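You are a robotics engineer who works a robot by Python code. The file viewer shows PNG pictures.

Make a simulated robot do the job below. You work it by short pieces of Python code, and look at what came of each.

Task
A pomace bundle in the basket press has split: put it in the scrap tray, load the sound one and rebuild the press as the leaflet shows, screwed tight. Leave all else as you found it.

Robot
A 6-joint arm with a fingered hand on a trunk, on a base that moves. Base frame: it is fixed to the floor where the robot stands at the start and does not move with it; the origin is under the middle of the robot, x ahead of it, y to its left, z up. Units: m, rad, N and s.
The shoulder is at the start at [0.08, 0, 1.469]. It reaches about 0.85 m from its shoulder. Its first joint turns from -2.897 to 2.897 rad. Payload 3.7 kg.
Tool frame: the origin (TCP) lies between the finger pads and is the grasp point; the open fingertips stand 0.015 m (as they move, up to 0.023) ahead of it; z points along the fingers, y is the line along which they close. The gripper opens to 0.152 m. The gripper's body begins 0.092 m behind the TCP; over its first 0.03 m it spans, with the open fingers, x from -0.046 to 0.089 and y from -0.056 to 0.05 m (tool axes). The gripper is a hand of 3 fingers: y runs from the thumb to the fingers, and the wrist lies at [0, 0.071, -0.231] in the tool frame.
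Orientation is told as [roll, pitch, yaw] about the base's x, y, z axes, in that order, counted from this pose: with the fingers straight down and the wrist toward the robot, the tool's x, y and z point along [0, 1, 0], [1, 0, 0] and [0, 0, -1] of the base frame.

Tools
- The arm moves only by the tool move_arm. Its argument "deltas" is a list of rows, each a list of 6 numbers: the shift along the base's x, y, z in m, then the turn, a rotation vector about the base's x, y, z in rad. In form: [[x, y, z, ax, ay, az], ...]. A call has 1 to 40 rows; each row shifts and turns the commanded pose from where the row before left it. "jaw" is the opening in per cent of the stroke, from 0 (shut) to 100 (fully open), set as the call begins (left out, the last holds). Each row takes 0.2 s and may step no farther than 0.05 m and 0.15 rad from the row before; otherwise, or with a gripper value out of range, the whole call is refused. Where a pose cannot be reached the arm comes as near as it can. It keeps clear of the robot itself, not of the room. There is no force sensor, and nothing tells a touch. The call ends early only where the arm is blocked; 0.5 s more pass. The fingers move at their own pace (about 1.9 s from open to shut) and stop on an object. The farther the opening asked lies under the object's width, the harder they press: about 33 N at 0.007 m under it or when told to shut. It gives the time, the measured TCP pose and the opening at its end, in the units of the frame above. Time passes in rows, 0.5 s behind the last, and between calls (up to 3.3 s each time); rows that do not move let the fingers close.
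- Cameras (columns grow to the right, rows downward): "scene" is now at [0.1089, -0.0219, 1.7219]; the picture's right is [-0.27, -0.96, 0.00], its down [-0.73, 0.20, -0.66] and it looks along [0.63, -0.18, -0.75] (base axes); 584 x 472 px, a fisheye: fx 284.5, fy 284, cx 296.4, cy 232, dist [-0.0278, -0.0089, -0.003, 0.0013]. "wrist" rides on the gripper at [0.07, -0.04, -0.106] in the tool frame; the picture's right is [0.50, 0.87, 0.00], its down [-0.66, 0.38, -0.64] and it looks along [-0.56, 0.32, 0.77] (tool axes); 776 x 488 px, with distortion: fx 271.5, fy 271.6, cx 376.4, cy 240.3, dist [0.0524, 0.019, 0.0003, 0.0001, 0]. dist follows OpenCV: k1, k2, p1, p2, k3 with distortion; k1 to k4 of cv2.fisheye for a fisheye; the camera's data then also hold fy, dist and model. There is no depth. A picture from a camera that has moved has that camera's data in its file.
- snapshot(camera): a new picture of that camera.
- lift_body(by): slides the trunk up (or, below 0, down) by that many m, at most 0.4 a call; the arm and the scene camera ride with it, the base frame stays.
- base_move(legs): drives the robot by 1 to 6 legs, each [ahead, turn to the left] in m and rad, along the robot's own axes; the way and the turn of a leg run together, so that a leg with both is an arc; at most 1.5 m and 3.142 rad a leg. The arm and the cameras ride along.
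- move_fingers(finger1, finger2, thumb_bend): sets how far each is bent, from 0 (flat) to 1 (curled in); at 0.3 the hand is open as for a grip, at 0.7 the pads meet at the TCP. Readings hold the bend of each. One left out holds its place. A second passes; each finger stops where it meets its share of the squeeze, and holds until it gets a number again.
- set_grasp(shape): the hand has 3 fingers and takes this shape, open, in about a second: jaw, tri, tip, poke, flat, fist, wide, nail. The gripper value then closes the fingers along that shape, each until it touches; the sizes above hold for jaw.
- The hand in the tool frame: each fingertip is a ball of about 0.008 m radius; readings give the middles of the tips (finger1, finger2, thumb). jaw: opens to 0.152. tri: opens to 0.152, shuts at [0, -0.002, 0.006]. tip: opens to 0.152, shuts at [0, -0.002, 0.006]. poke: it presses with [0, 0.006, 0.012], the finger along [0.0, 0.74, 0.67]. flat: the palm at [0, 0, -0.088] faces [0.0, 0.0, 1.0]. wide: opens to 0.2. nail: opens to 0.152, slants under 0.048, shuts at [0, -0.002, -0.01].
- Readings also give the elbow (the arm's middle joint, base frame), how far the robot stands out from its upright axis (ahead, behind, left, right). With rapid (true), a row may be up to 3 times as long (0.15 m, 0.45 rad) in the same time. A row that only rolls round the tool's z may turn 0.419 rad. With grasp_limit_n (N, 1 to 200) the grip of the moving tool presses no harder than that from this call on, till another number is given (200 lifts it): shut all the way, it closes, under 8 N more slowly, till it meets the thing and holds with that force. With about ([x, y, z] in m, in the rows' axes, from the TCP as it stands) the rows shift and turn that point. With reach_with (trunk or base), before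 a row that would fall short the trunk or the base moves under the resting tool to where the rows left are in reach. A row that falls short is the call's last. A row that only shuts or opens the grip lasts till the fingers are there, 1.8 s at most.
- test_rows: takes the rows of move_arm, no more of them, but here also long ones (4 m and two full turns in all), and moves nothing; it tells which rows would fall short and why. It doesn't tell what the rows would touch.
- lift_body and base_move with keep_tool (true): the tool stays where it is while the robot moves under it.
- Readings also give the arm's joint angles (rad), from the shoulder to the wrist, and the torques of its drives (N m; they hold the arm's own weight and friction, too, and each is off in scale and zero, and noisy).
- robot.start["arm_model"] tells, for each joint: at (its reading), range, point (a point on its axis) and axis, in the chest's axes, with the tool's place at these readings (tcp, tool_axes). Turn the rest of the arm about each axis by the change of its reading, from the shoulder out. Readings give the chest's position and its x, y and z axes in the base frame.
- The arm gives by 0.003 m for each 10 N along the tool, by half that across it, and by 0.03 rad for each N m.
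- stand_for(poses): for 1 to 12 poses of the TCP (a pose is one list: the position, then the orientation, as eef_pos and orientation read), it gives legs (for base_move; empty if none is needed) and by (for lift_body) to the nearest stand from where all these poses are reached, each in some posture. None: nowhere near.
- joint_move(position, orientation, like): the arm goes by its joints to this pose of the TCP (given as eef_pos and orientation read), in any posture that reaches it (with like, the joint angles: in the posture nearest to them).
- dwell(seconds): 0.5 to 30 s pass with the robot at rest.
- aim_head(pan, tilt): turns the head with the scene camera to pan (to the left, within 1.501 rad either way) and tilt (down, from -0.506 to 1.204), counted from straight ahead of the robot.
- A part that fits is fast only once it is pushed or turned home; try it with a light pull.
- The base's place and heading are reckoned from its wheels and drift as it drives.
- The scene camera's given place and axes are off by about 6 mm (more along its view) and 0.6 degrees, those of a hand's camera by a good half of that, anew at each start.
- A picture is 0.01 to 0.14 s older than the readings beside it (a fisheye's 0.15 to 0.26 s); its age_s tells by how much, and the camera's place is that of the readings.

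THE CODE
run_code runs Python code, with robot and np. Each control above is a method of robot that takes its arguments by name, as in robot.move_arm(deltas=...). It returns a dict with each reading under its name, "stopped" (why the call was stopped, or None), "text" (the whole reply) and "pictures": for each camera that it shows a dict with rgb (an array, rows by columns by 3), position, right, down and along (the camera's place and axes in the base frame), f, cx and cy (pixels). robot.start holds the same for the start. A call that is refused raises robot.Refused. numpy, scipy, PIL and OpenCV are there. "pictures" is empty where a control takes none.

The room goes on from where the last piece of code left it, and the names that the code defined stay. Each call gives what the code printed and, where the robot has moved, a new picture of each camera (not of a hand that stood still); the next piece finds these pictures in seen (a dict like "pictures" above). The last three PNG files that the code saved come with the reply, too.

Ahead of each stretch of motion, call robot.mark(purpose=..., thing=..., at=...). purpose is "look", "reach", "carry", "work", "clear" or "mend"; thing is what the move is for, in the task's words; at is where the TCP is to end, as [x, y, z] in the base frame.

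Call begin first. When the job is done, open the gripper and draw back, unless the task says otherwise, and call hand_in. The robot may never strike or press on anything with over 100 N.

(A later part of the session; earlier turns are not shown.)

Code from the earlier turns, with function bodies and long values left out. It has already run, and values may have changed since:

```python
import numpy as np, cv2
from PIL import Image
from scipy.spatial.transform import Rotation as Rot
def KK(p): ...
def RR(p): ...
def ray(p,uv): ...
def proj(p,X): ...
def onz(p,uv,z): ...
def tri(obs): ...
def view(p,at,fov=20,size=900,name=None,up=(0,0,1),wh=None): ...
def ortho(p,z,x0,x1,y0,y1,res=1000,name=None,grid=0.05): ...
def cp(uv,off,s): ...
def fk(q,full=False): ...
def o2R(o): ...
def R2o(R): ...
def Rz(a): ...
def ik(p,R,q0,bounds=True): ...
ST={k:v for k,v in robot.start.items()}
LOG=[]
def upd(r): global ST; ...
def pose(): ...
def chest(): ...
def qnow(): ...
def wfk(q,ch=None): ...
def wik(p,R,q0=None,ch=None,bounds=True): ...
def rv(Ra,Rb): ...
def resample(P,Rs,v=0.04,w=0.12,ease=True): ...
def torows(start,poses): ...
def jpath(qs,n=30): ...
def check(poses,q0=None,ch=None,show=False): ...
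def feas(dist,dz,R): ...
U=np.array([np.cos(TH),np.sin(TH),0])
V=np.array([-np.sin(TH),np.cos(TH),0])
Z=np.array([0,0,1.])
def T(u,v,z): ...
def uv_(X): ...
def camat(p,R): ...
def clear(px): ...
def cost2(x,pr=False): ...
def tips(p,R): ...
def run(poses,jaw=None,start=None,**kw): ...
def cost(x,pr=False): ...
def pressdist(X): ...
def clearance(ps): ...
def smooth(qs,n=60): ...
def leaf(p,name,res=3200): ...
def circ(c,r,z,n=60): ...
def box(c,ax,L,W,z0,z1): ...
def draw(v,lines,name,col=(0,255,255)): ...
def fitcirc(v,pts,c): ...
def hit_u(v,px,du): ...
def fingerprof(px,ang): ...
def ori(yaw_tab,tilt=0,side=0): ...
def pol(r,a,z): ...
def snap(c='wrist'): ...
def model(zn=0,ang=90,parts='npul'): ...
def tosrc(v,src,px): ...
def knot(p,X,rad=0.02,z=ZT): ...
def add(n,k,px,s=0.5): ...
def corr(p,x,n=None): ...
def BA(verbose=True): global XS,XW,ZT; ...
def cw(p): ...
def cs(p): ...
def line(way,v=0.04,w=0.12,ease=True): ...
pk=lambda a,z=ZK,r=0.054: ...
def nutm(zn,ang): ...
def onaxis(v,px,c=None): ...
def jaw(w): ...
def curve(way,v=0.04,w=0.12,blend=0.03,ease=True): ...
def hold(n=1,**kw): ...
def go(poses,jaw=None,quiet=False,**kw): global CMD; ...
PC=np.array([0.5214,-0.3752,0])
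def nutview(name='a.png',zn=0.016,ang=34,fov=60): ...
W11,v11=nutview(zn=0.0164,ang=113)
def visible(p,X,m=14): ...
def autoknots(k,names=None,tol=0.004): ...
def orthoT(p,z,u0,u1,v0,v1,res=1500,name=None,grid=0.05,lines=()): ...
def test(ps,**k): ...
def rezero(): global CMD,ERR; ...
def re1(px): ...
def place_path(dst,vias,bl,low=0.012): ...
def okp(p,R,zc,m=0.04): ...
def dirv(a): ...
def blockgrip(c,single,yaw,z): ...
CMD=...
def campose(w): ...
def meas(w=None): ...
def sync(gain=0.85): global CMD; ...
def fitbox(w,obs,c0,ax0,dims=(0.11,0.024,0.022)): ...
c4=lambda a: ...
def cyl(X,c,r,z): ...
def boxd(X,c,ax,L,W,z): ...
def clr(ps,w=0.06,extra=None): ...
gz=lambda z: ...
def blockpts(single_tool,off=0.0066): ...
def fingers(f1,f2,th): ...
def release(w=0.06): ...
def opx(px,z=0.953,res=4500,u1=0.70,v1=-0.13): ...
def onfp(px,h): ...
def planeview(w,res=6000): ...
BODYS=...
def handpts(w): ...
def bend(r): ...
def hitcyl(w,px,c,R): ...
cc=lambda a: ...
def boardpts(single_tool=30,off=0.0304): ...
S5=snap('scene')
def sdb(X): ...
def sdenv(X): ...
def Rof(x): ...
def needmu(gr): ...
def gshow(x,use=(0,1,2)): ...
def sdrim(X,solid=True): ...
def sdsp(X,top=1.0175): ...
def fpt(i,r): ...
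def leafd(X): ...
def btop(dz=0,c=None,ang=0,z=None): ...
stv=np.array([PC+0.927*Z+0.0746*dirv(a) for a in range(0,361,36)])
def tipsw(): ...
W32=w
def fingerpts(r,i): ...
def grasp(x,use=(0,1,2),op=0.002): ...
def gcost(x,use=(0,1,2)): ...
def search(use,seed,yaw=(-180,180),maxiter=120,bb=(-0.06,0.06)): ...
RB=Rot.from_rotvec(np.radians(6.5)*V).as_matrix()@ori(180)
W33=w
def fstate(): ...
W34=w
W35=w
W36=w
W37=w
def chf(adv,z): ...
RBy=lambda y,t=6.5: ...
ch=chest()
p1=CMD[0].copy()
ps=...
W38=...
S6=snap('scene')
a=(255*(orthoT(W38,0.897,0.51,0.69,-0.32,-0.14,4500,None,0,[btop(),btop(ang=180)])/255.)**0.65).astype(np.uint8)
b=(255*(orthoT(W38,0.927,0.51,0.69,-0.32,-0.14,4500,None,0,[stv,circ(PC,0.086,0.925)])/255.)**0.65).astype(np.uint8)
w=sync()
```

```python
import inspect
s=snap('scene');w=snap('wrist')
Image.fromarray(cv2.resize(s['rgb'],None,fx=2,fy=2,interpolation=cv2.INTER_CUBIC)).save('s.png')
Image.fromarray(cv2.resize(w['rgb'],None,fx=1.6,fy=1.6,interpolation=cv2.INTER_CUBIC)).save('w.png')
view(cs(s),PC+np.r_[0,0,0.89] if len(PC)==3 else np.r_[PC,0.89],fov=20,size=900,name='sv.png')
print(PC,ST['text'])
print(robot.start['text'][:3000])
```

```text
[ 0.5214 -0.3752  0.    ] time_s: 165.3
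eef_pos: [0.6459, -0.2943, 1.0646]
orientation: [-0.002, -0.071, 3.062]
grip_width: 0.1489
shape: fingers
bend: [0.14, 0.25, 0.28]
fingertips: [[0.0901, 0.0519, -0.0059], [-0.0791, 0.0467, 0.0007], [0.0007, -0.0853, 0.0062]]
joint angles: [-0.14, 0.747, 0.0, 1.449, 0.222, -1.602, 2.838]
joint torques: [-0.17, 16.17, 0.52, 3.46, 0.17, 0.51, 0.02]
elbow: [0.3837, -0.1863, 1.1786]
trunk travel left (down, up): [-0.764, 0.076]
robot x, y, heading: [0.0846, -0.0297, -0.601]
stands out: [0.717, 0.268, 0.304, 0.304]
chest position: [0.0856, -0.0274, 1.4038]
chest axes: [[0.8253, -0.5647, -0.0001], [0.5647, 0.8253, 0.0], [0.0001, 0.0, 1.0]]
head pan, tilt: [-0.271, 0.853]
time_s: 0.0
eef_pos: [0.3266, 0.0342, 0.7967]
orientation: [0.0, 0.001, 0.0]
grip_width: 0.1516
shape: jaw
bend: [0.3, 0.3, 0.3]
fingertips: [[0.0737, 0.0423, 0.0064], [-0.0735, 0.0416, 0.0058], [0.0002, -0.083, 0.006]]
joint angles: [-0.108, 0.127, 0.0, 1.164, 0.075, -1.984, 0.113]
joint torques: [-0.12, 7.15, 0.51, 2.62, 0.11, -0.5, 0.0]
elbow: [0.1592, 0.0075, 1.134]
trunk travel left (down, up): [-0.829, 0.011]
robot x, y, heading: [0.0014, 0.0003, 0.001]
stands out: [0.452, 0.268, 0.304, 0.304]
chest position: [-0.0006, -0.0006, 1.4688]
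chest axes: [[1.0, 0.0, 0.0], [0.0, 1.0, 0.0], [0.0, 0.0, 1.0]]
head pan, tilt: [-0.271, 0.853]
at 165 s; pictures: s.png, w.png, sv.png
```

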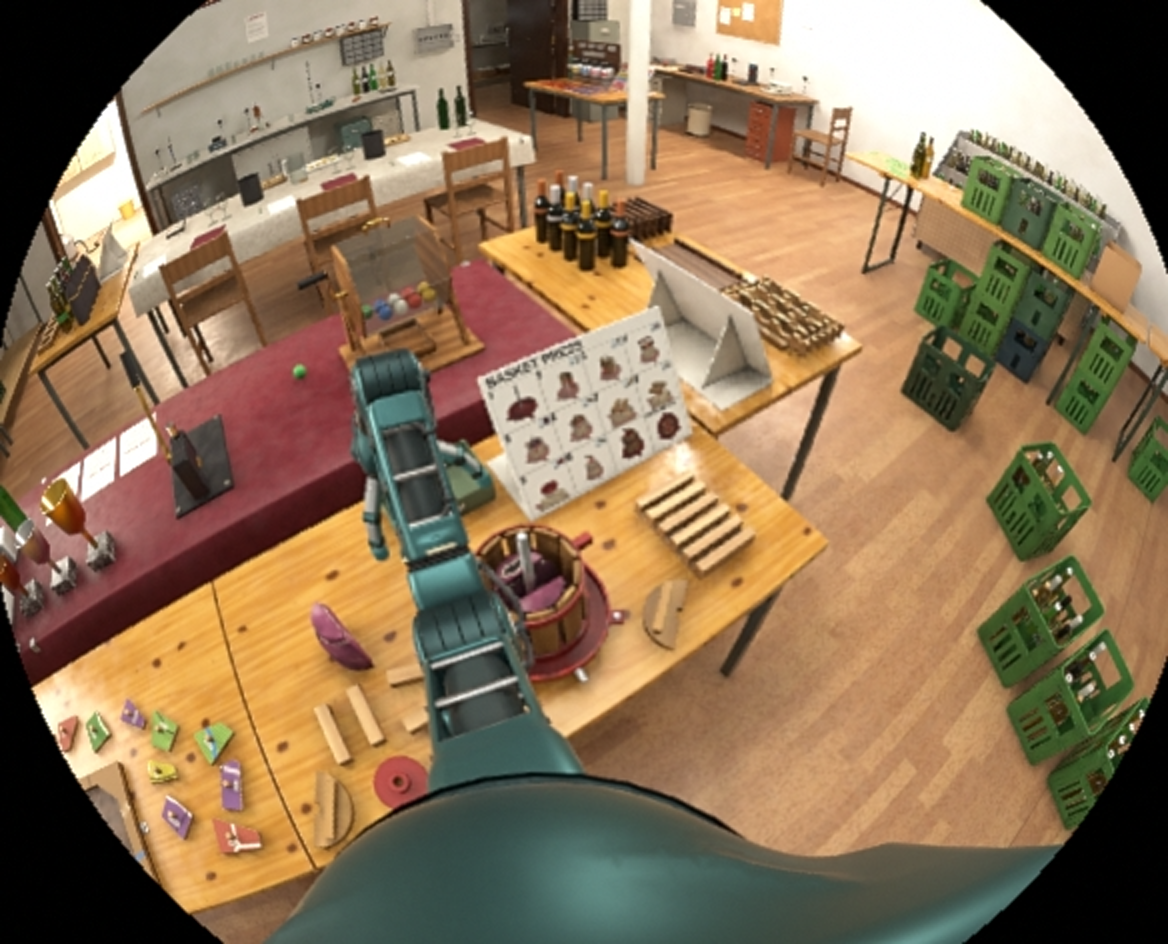

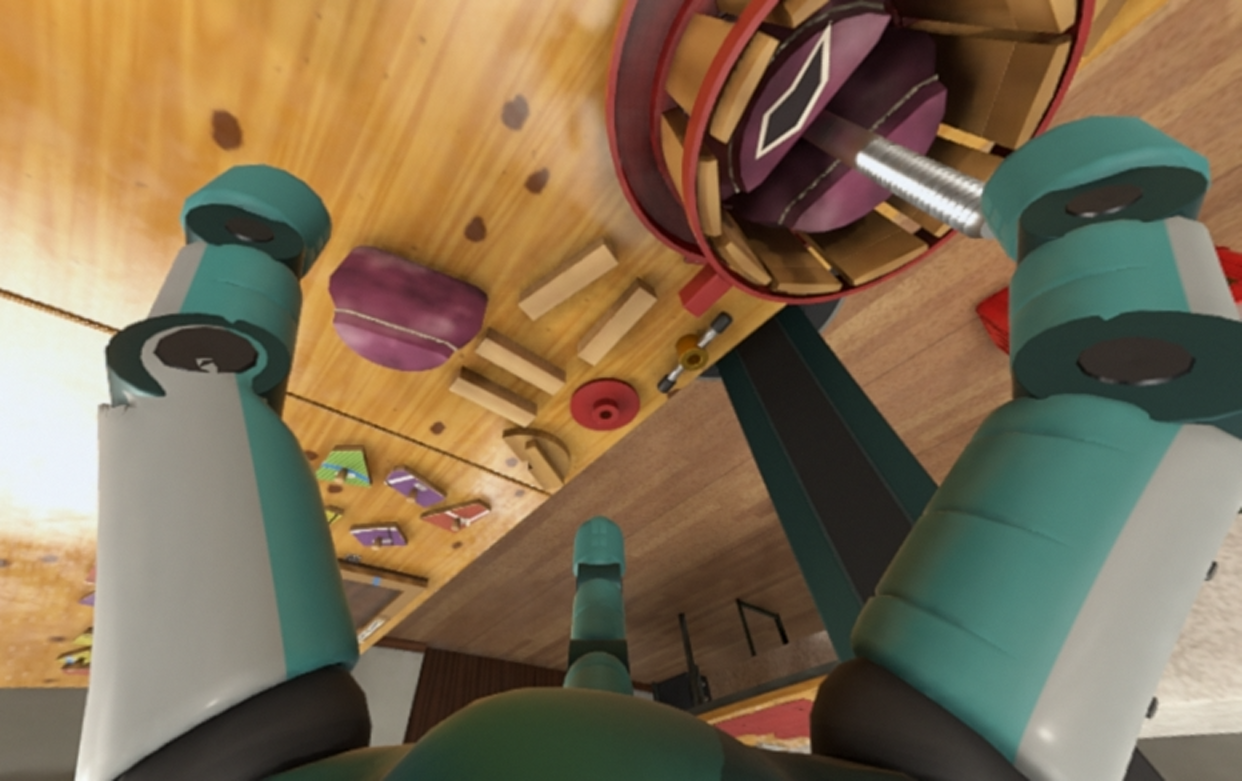

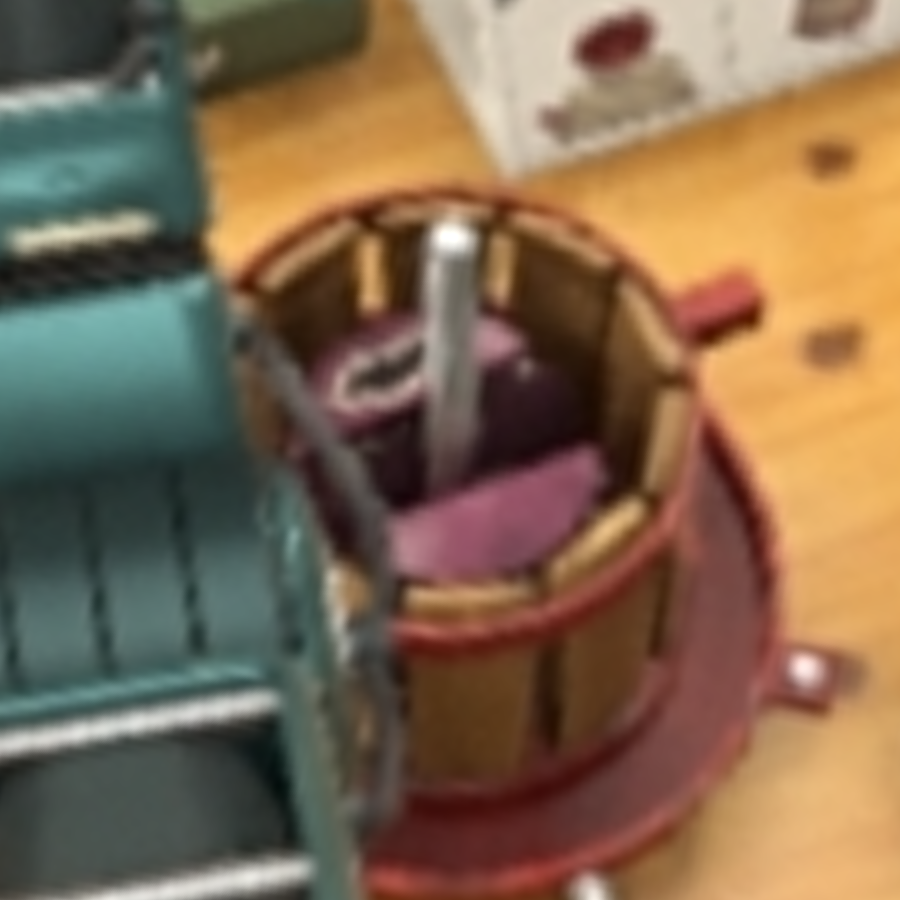

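```python
for r in LOG[-22:]:
    t=np.array(r['fingertips']);p=np.array(r['eef_pos']);R=o2R(r['orientation'])
    tw=uv_(p+t@R.T-PC)
    print(r['time_s'],uv_(p-PC).round(4),'r',np.hypot(t[:,0],t[:,1]).round(4),'z',t[:,2],r['bend'],'tips',tw[:2].round(4).tolist(),'tq',r['joint torques'][1],r['joint torques'][3],r['joint torques'][5])
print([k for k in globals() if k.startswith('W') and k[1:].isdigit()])
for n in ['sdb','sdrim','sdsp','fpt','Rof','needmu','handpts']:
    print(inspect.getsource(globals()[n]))
```

```text
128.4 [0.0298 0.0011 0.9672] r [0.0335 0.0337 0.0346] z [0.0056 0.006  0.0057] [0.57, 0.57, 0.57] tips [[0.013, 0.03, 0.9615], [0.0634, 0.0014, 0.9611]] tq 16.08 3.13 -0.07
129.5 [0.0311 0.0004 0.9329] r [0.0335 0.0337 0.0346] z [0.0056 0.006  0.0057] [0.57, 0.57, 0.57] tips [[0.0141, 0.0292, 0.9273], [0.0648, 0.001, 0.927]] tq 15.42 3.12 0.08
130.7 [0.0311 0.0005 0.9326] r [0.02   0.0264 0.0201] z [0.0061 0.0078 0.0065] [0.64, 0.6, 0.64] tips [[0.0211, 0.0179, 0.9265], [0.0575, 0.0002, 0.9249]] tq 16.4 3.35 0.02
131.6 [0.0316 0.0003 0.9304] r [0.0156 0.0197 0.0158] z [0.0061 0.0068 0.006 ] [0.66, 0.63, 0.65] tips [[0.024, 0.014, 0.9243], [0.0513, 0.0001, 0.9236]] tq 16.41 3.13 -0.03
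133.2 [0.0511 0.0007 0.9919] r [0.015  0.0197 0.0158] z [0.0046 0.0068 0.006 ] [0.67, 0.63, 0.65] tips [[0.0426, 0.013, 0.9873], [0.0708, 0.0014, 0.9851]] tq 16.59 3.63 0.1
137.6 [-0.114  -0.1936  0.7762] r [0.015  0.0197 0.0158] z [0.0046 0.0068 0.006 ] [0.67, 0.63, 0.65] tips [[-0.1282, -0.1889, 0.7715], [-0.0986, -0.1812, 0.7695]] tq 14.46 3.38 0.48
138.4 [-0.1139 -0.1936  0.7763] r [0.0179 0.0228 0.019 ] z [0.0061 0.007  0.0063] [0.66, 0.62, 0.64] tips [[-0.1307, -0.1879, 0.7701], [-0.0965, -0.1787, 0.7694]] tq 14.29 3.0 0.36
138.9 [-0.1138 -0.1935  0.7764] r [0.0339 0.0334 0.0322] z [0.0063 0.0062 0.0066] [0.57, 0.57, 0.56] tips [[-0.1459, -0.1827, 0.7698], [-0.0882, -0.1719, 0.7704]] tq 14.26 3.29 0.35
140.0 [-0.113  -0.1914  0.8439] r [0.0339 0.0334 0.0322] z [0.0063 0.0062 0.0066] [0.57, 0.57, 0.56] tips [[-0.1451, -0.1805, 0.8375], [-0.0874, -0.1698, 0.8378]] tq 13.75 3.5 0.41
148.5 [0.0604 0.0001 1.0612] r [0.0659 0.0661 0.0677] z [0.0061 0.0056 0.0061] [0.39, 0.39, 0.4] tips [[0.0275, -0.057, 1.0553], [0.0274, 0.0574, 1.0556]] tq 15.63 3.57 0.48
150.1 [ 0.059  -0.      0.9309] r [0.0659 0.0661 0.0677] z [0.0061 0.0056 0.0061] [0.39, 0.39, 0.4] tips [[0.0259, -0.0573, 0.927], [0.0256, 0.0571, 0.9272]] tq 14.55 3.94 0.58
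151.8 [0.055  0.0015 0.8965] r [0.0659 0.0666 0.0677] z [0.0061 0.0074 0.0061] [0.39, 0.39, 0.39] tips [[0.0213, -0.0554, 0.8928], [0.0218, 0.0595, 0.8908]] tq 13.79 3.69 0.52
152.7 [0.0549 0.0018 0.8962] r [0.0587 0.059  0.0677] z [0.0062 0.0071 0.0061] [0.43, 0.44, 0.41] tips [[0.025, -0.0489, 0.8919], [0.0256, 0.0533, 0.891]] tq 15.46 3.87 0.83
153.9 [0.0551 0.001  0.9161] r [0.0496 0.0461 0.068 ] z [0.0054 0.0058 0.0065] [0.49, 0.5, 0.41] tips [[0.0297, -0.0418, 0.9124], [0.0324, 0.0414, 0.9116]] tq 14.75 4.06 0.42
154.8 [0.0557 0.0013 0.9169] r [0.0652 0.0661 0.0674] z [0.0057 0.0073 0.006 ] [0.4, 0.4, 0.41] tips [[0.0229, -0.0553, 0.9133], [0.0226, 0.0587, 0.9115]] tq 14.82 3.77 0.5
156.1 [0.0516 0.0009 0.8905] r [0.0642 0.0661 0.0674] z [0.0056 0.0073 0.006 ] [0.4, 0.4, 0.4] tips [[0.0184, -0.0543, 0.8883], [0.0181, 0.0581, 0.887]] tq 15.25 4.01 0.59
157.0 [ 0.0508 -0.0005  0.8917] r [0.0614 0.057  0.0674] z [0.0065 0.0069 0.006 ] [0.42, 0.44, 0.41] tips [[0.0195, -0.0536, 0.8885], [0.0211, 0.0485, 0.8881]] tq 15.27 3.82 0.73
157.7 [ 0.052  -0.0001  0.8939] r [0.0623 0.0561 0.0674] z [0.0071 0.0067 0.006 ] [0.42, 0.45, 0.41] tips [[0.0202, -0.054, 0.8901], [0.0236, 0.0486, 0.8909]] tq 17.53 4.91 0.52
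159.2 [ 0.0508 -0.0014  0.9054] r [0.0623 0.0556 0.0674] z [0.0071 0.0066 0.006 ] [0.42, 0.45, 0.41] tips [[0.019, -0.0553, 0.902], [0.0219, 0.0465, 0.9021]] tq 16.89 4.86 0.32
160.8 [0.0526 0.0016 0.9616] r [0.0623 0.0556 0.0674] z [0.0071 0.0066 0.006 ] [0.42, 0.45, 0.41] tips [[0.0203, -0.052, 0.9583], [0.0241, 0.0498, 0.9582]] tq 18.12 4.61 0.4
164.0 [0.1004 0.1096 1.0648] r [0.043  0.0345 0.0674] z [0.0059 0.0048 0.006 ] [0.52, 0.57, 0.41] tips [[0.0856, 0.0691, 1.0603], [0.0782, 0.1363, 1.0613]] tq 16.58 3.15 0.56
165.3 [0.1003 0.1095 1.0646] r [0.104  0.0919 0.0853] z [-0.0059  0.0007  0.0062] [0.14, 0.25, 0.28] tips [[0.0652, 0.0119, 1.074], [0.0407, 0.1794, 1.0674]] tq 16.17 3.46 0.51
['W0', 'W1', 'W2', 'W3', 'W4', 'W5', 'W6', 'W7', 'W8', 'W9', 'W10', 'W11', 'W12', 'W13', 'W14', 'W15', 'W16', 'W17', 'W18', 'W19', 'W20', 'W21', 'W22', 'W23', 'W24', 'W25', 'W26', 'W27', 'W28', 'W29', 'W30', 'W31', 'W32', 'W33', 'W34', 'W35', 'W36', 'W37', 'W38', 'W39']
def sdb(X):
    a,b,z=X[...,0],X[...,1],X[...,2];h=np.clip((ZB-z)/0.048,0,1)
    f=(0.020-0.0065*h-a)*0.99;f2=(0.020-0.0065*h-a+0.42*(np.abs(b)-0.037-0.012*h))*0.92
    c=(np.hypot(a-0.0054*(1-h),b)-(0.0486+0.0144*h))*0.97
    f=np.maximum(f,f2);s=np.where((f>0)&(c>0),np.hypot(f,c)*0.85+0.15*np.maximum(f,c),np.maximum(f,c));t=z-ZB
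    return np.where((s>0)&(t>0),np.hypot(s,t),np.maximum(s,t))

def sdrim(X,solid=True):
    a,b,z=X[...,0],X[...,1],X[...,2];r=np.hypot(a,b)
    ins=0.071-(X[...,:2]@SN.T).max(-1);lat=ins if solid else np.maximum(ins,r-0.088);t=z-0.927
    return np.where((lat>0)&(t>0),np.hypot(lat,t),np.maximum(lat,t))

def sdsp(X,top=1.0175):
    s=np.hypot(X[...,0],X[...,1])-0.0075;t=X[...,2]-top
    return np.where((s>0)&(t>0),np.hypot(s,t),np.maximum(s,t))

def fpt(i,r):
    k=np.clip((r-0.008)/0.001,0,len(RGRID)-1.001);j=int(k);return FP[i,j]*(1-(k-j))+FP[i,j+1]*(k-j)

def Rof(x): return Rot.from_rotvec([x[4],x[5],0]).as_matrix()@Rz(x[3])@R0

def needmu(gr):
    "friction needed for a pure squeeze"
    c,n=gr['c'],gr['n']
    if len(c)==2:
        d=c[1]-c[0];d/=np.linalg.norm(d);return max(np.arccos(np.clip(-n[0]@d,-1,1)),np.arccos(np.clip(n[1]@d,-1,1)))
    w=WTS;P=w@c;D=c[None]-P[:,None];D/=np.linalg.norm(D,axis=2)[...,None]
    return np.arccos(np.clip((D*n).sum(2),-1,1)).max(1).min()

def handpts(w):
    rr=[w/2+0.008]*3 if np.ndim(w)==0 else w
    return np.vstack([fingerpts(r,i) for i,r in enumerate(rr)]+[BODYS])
at 165 s; pictures: none, as the robot has not moved
```

```python
W40=sync()
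pu,pv,_=uv_(PC)
def stave_poly(z=0.927,r=0.0746): return np.array([pol(r,a,z) for a in range(0,361,36)])
orthoT(W40,0.897,pu-0.09,pu+0.09,pv-0.09,pv+0.09,res=5000,name='a.png',grid=0.01,lines=[btop(ang=7)])
v=view(W40,PC+0.9*Z+0.02*U,fov=60,size=1000)
draw(v,[stave_poly(),circ(PC,0.087,0.925),btop(ang=7),btop(ang=180),np.array([PC+0.8*Z,PC+1.0173*Z])],'b.png')
print(uv_(W40['position']-PC),uv_(W38['position']-PC),uv_(W37['position']-PC),uv_(W36['position']-PC),uv_(W35['position']-PC))
orthoT(W38,0.897,pu-0.09,pu+0.09,pv-0.09,pv+0.09,res=5000,name='c.png',grid=0.01,lines=[btop(ang=7)])
```

```text
[0.1578 0.0474 1.1679] [0.1579 0.0475 1.1681] [ 0.1024 -0.0691  1.0614] [ 0.1021 -0.0714  1.0057] [ 0.1024 -0.0713  0.994 ]
at 165 s; pictures: a.png, b.png, c.png
```

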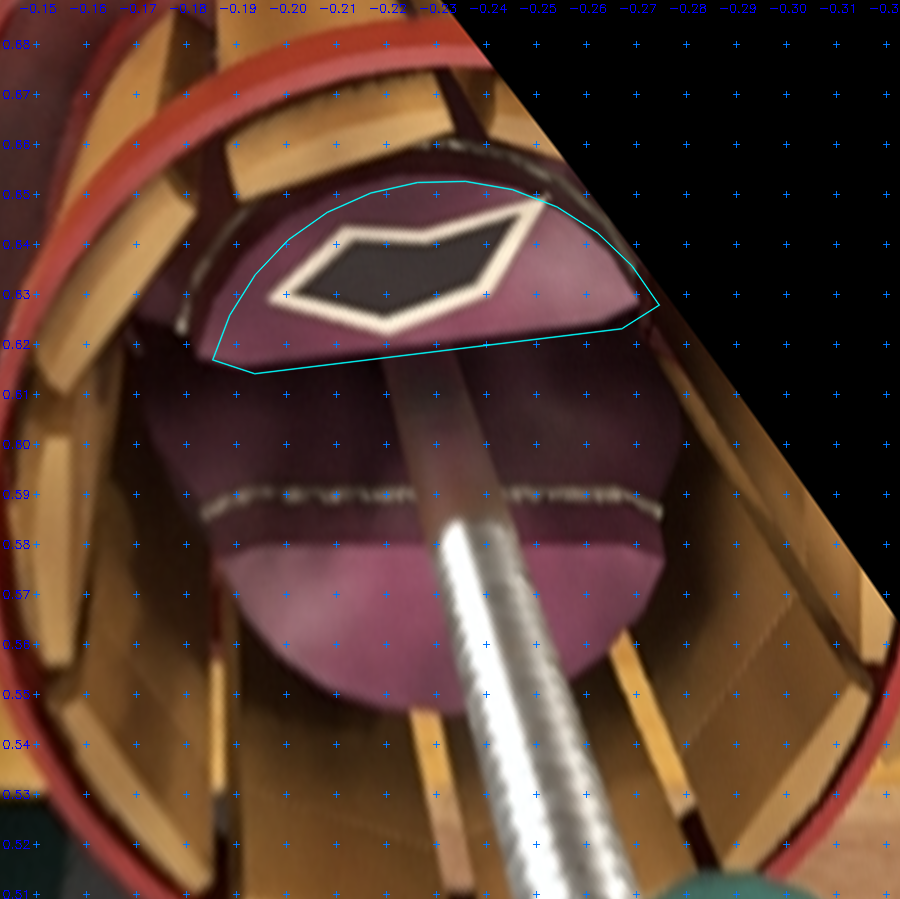

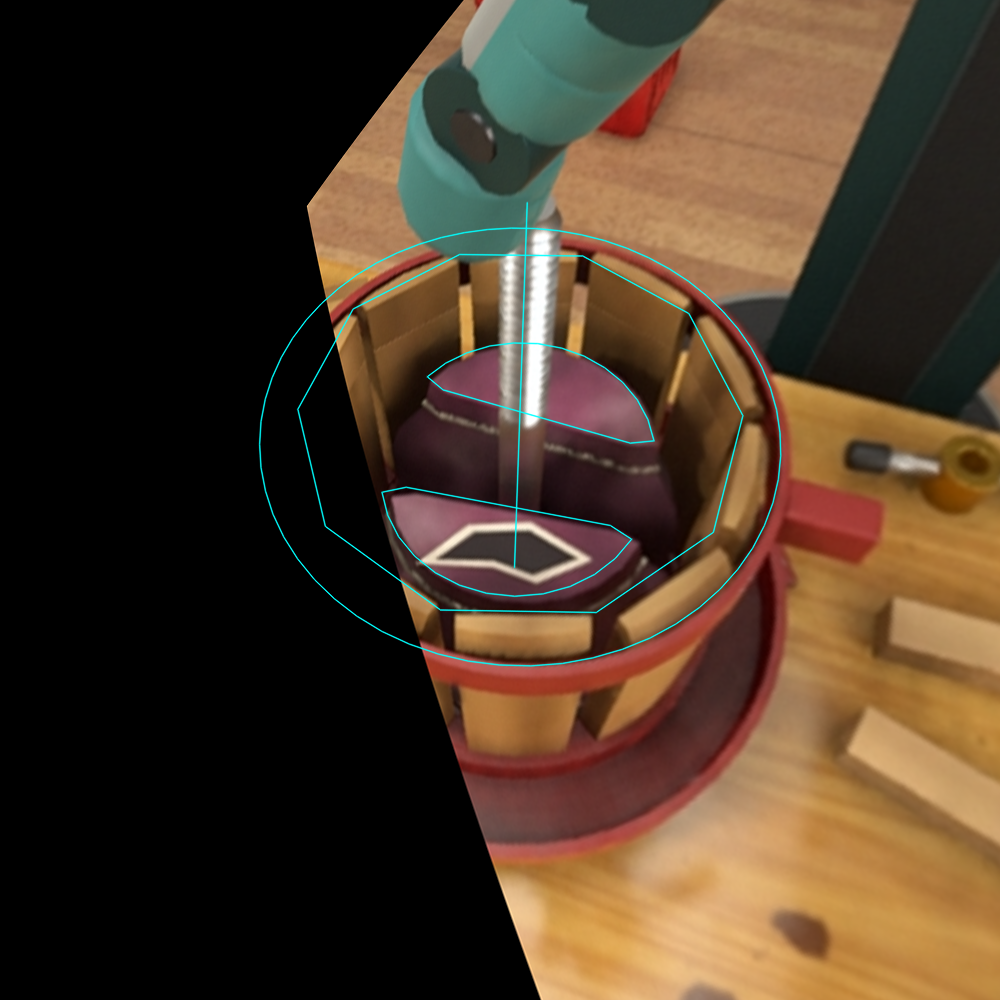

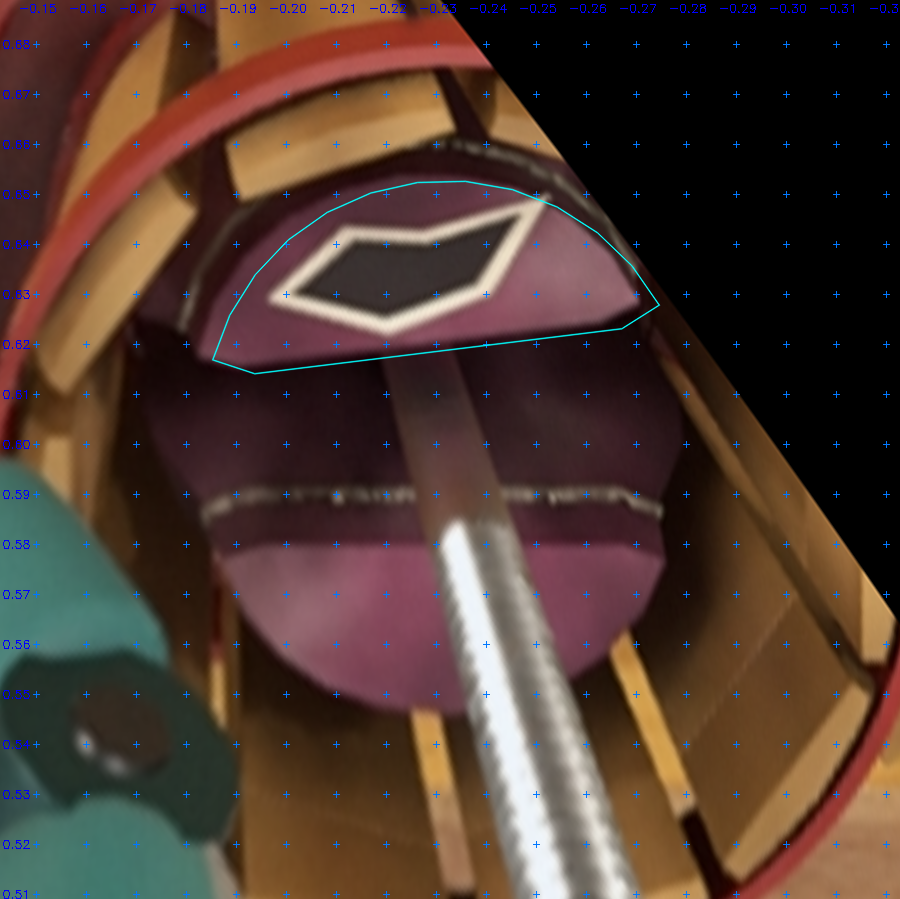

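```python
for n,w in (('a',W35),('b',W36),('c',W37)):
    im=cv2.resize(w['rgb'],None,fx=1.7,fy=1.7,interpolation=cv2.INTER_CUBIC)
    g_=(np.clip(im/255.,0,1)**0.7*255).astype(np.uint8)
    Image.fromarray(g_).save(n+'.png')
```

```text
at 165 s; pictures: a.png, b.png, c.png
```

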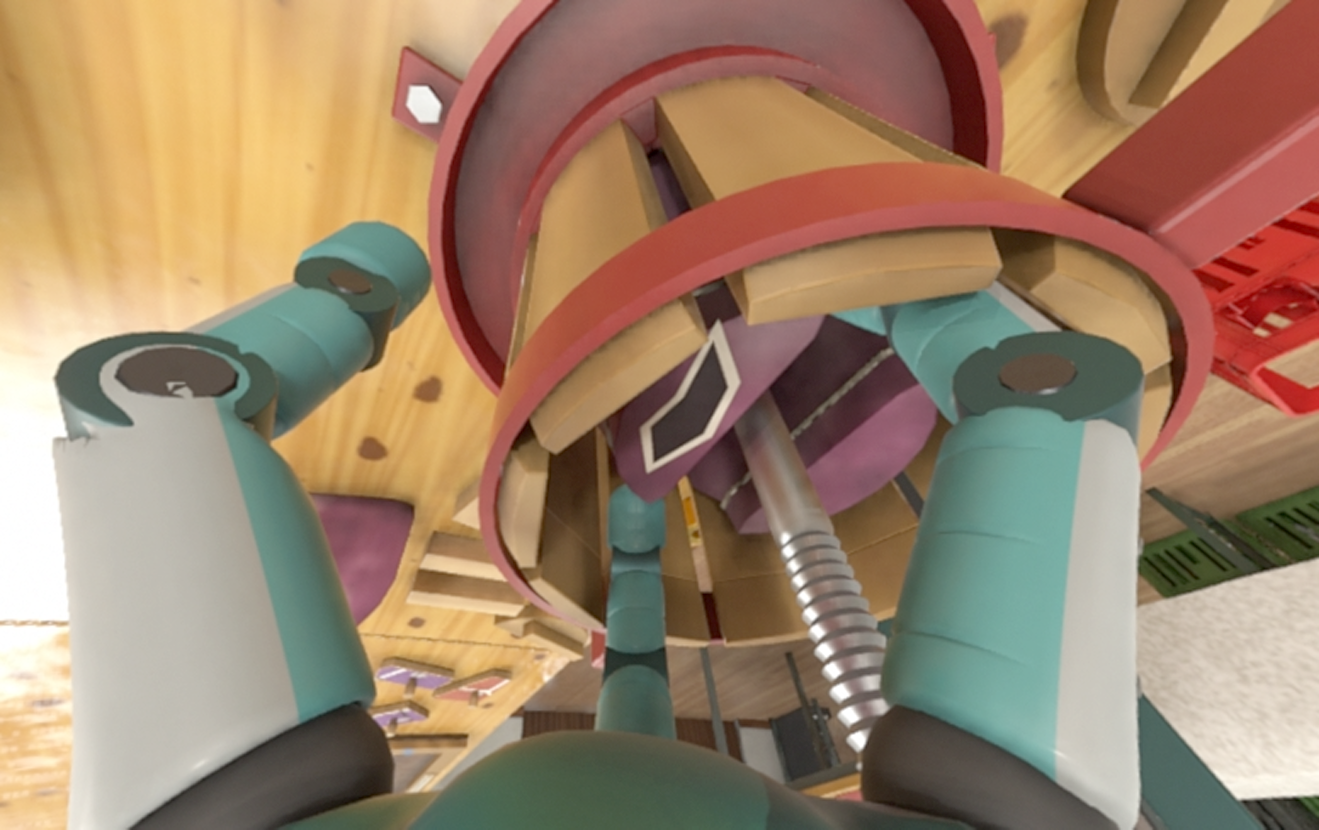

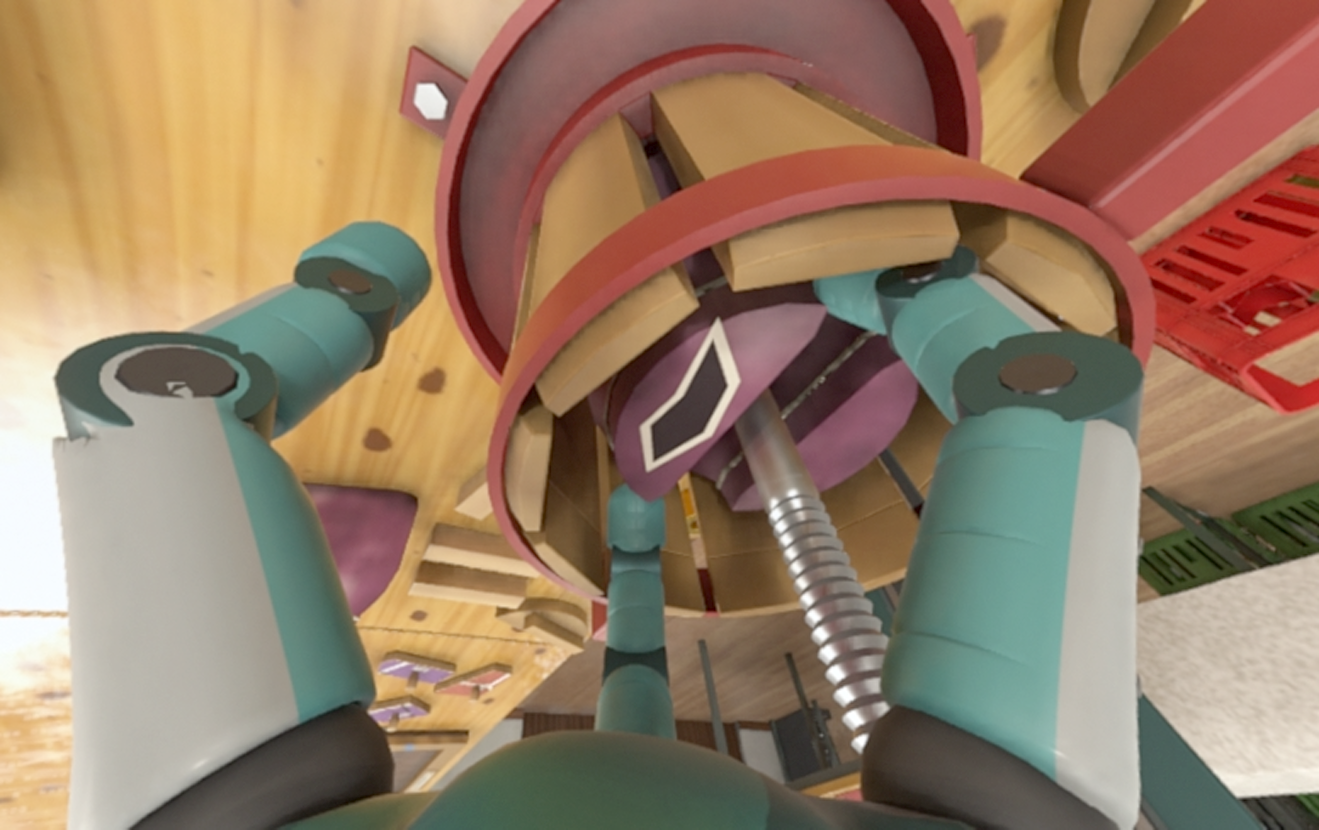

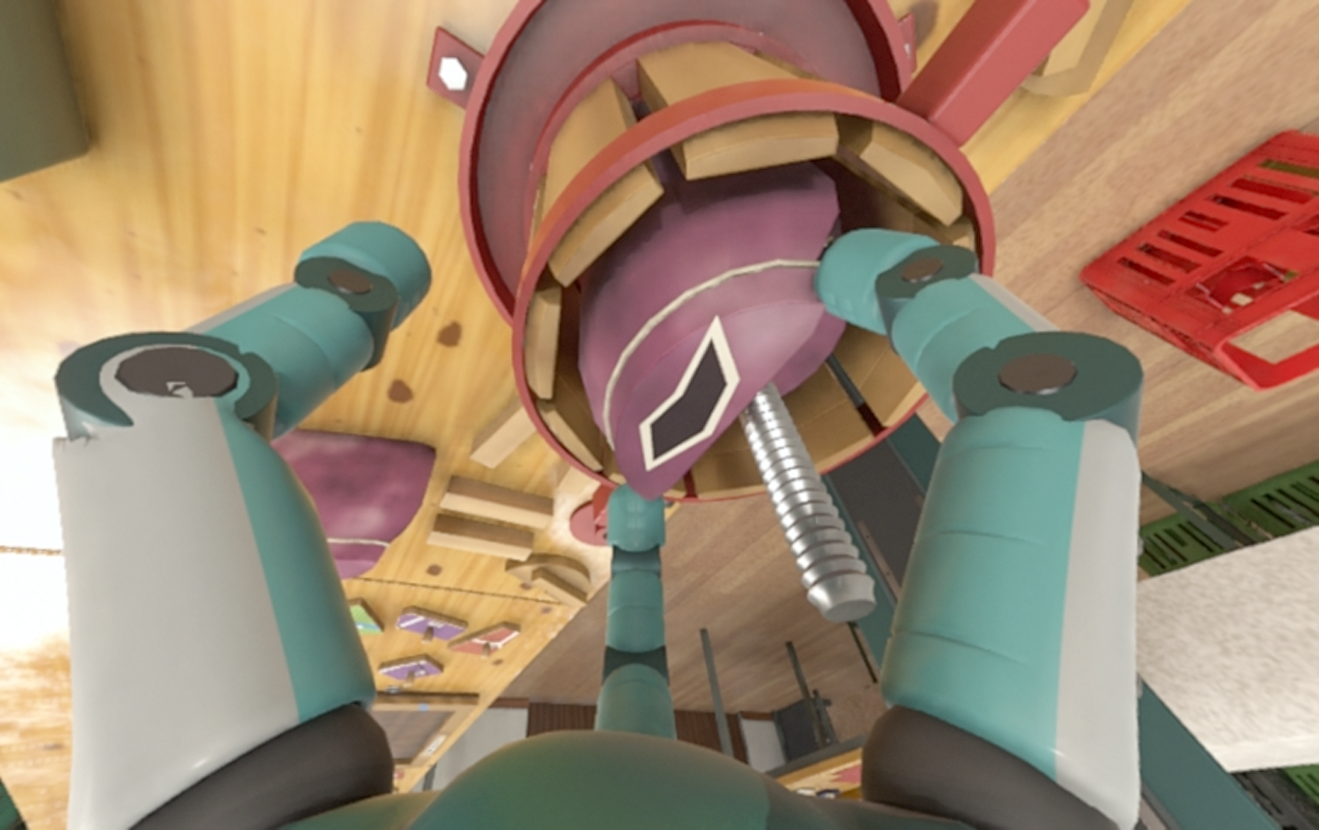

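```python
def oo(w,z=0.897,name=None,lines=(),grid=0): return orthoT(w,z,pu-0.005,pu+0.075,pv-0.07,pv+0.07,res=8000,name=name,grid=grid,lines=lines)
def gam(im,g=0.6): return (np.clip(im/255.,0,1)**g*255).astype(np.uint8)
def balls(L):
    t=np.array(L['fingertips']);p=np.array(L['eef_pos']);R=o2R(L['orientation']);return p+t@R.T
L34,L35=LOG[-7],LOG[-6]
print(L34['time_s'],L35['time_s'],[LOG[i]['time_s'] for i in range(-8,0)])
print([uv_(w['position']-PC).round(4) for w in (W32,W33,W34,W35,W36,W37)])
ims=[gam(oo(w,grid=0.01)) for w in (W34,W35,W40)]
Image.fromarray(np.vstack(ims)).save('a.png')
```

```text
156.1 157.0 [154.8, 156.1, 157.0, 157.7, 159.2, 160.8, 164.0, 165.3]
[array([ 0.1009, -0.0706,  1.0191]), array([ 0.1021, -0.0701,  0.9923]), array([ 0.1014, -0.071 ,  0.9929]), array([ 0.1024, -0.0713,  0.994 ]), array([ 0.1021, -0.0714,  1.0057]), array([ 0.1024, -0.0691,  1.0614])]
at 165 s; pictures: a.png
```

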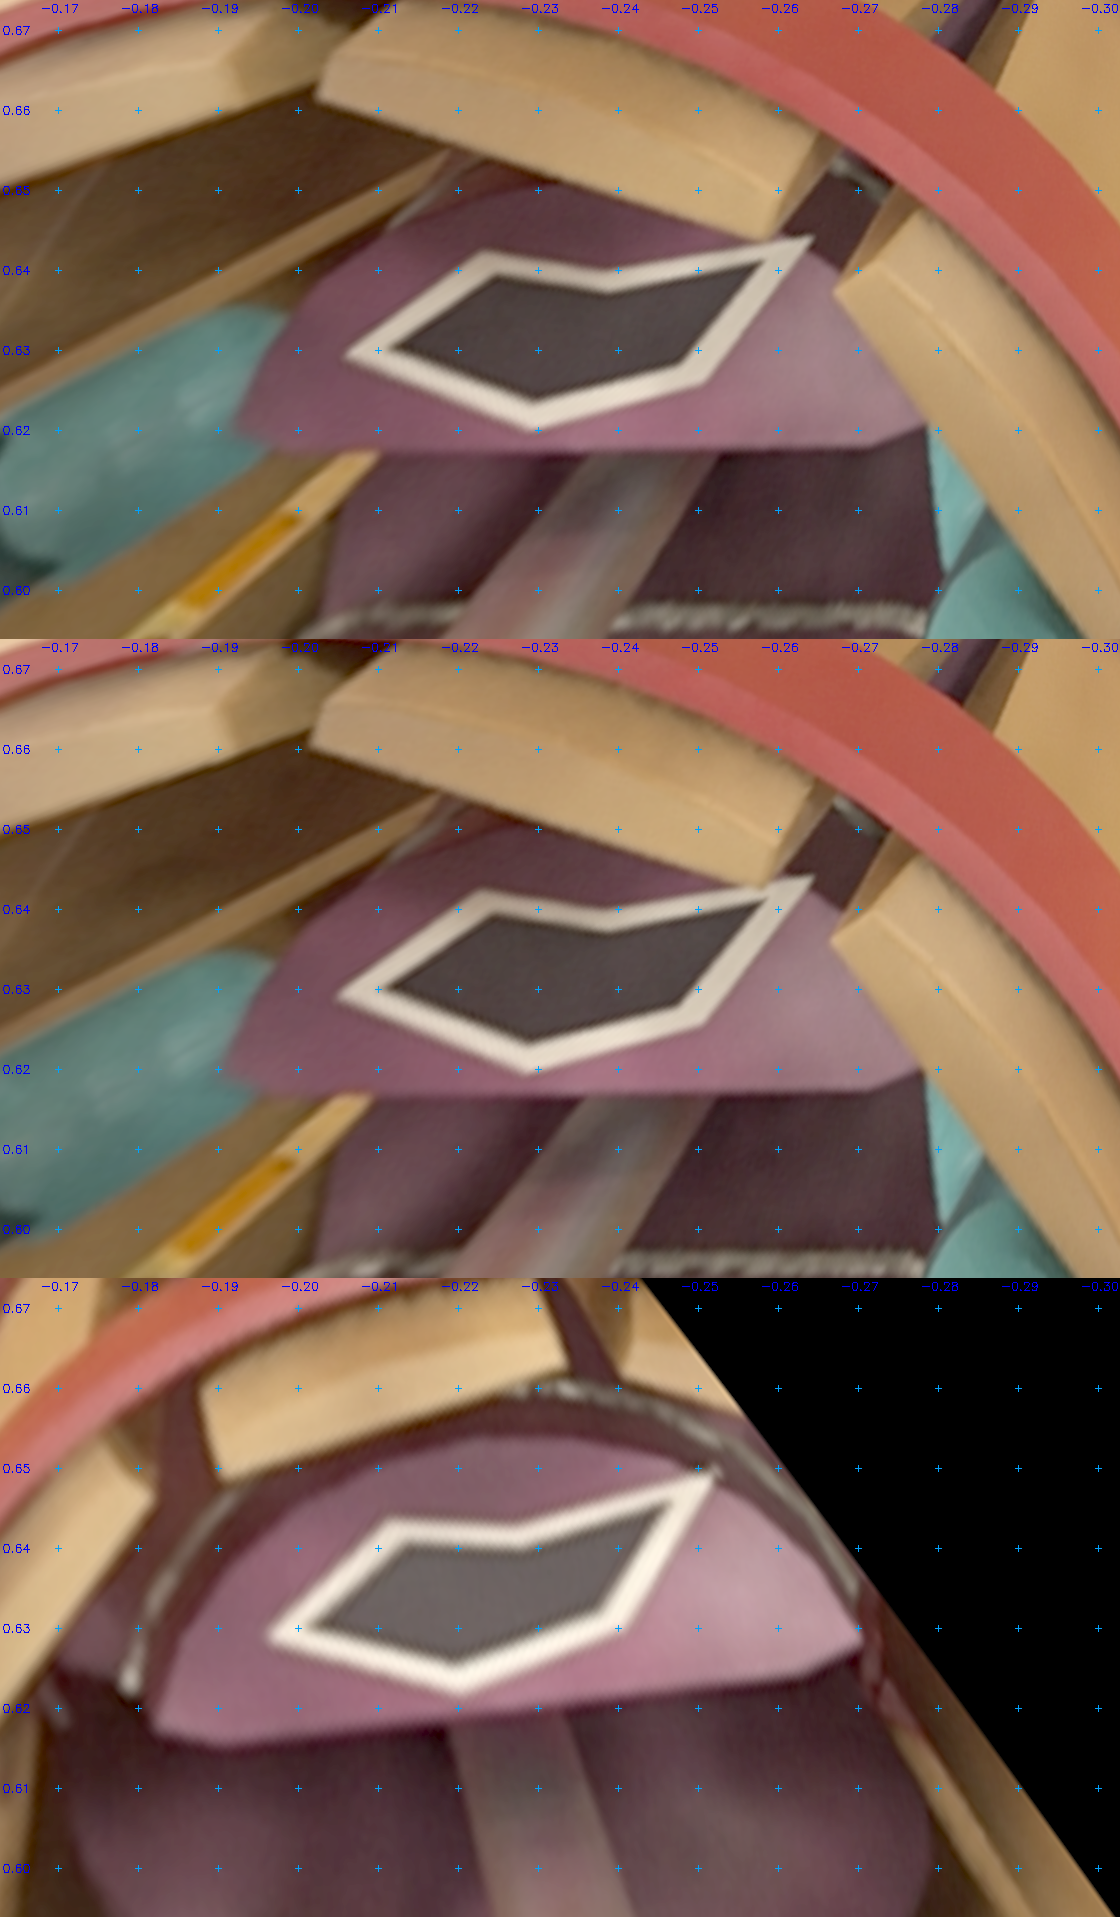

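```python
def hclear(p,R,rs,show=True):
    # press frame (a,b,z)
    out=[]
    Hs=[fpt(i,rs[i]) for i in range(3)]+[BODYS]
    for i,H in enumerate(Hs):
        X=uv_(p+H[:,:3]@R.T-PC)
        rim=sdrim(X,False)-H[:,3];sp=sdsp(X)-H[:,3]
        out.append((rim.min()*1e3,int(rim.argmin()),sp.min()*1e3))
    if show: print(' | '.join('%s rim %.1f[%d] sp %.1f'%(n,*o) for n,o in zip(('f1','f2','th','body'),out)))
    return out
print(fpt(0,0.06).round(4))
print('earlier grip:');hclear(PC+0.051*U+0.8916*Z,RB,[0.0614,0.057,0.0674]);hclear(PC+0.051*U+0.8916*Z,RB,[0.065,0.066,0.0674])
Lr=np.array([0.6175,-0.182-0.0012])-[pu,pv];Rr=np.array([0.628,-0.2705-0.0012])-[pu,pv]
mid=(Lr+Rr)/2;ang=np.degrees(np.arctan2(Rr[0]-Lr[0],Lr[1]-Rr[1]));print(mid,ang,np.linalg.norm(Lr-Rr))
def pinchpose(mid,ang,z=0.8916,lean=6.5,db=0,da=0.0285,side=0):
    e=dirv(ang);n=np.cross(Z,e)
    R=Rot.from_rotvec(np.radians(side)*e).as_matrix()@RBy(180+ang,lean)
    return PC+mid[0]*U+mid[1]*V+da*e+db*n+z*Z,R
for lean in (4,5,6.5):
  for side in (0,2,-2):
    for z in (0.8916,0.888):
        print(lean,side,z,end=': ');hclear(*pinchpose(mid,ang,z,lean,side=side),[0.0605,0.0605,0.0674])
```

```text
[[ 0.052   0.03    0.0065  0.0075]
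 [ 0.053   0.0306  0.0021  0.0077]
 [ 0.0541  0.0313 -0.0023  0.0079]
 [ 0.0552  0.0319 -0.0067  0.0082]
 [ 0.0563  0.0325 -0.011   0.0084]
 [ 0.0574  0.0331 -0.0154  0.0086]
 [ 0.0585  0.0338 -0.0198  0.0088]
 [ 0.0585  0.0338 -0.0256  0.009 ]
 [ 0.0586  0.0338 -0.0313  0.0092]
 [ 0.0586  0.0339 -0.0371  0.0094]
 [ 0.0587  0.0339 -0.0429  0.0096]
 [ 0.0588  0.0339 -0.0486  0.0098]
 [ 0.0588  0.034  -0.0544  0.01  ]
 [ 0.0545  0.0315 -0.0617  0.0102]
 [ 0.0502  0.029  -0.0689  0.0105]
 [ 0.0459  0.0265 -0.0762  0.0107]
 [ 0.0415  0.024  -0.0835  0.011 ]
 [ 0.0372  0.0215 -0.0907  0.0112]
 [ 0.0329  0.019  -0.098   0.0115]]
earlier grip:
f1 rim 1.8[8] sp 35.3 | f2 rim 2.8[8] sp 35.3 | th rim 21.7[0] sp 80.8 | body rim 52.0[0] sp 5.9
f1 rim 0.8[6] sp 35.3 | f2 rim 0.2[6] sp 35.3 | th rim 21.7[0] sp 80.8 | body rim 52.0[0] sp 5.9
[0.024  0.0053] 6.766174822553031 0.08912070466507768
4 0 0.8916: f1 rim 2.2[8] sp 32.0 | f2 rim -1.5[8] sp 35.0 | th rim 24.3[0] sp 78.7 | body rim 52.7[0] sp 3.2
4 0 0.888: f1 rim 1.7[9] sp 32.0 | f2 rim -1.8[9] sp 35.0 | th rim 24.3[0] sp 78.7 | body rim 49.1[0] sp 3.2
4 2 0.8916: f1 rim 0.8[9] sp 34.1 | f2 rim -0.3[8] sp 32.8 | th rim 24.3[0] sp 78.7 | body rim 52.7[0] sp 3.1
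4 2 0.888: f1 rim 0.6[9] sp 34.1 | f2 rim -0.3[8] sp 32.8 | th rim 24.3[0] sp 78.7 | body rim 49.1[0] sp 3.1
4 -2 0.8916: f1 rim 3.2[8] sp 30.0 | f2 rim -2.8[9] sp 37.3 | th rim 24.3[0] sp 78.9 | body rim 52.5[0] sp 3.8
4 -2 0.888: f1 rim 3.2[8] sp 30.0 | f2 rim -3.1[9] sp 37.3 | th rim 24.3[0] sp 78.9 | body rim 48.9[0] sp 3.8
5 0 0.8916: f1 rim 1.9[8] sp 33.4 | f2 rim -1.6[8] sp 36.3 | th rim 24.1[0] sp 80.4 | body rim 52.3[0] sp 5.1
5 0 0.888: f1 rim 1.4[9] sp 33.4 | f2 rim -1.8[9] sp 36.3 | th rim 24.1[0] sp 80.4 | body rim 48.7[0] sp 5.1
5 2 0.8916: f1 rim 0.5[9] sp 35.5 | f2 rim -0.3[8] sp 34.1 | th rim 24.1[0] sp 80.4 | body rim 52.3[0] sp 5.0
5 2 0.888: f1 rim 0.2[9] sp 35.5 | f2 rim -0.3[8] sp 34.1 | th rim 24.1[0] sp 80.4 | body rim 48.7[0] sp 5.0
5 -2 0.8916: f1 rim 3.0[8] sp 31.4 | f2 rim -2.7[8] sp 38.6 | th rim 24.1[0] sp 80.5 | body rim 52.2[0] sp 5.7
5 -2 0.888: f1 rim 2.9[8] sp 31.4 | f2 rim -3.2[9] sp 38.6 | th rim 24.1[0] sp 80.5 | body rim 48.6[0] sp 5.7
6.5 0 0.8916: f1 rim 1.4[8] sp 35.5 | f2 rim -1.7[8] sp 38.3 | th rim 23.7[0] sp 82.8 | body rim 51.8[0] sp 8.0
6.5 0 0.888: f1 rim 1.0[9] sp 35.5 | f2 rim -1.8[9] sp 38.3 | th rim 23.7[0] sp 82.8 | body rim 48.2[0] sp 8.0
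6.5 2 0.8916: f1 rim 0.3[9] sp 37.5 | f2 rim -0.3[7] sp 36.3 | th rim 23.7[0] sp 82.8 | body rim 51.7[0] sp 7.9
6.5 2 0.888: f1 rim -0.3[9] sp 37.5 | f2 rim -0.4[8] sp 36.3 | th rim 23.7[0] sp 82.8 | body rim 48.1[0] sp 7.9
6.5 -2 0.8916: f1 rim 2.6[8] sp 33.7 | f2 rim -2.9[8] sp 40.5 | th rim 23.7[0] sp 83.0 | body rim 51.7[0] sp 8.5
6.5 -2 0.888: f1 rim 2.5[8] sp 33.7 | f2 rim -3.4[9] sp 40.5 | th rim 23.7[0] sp 83.0 | body rim 48.1[0] sp 8.5
at 165 s; pictures: none, as the robot has not moved
```

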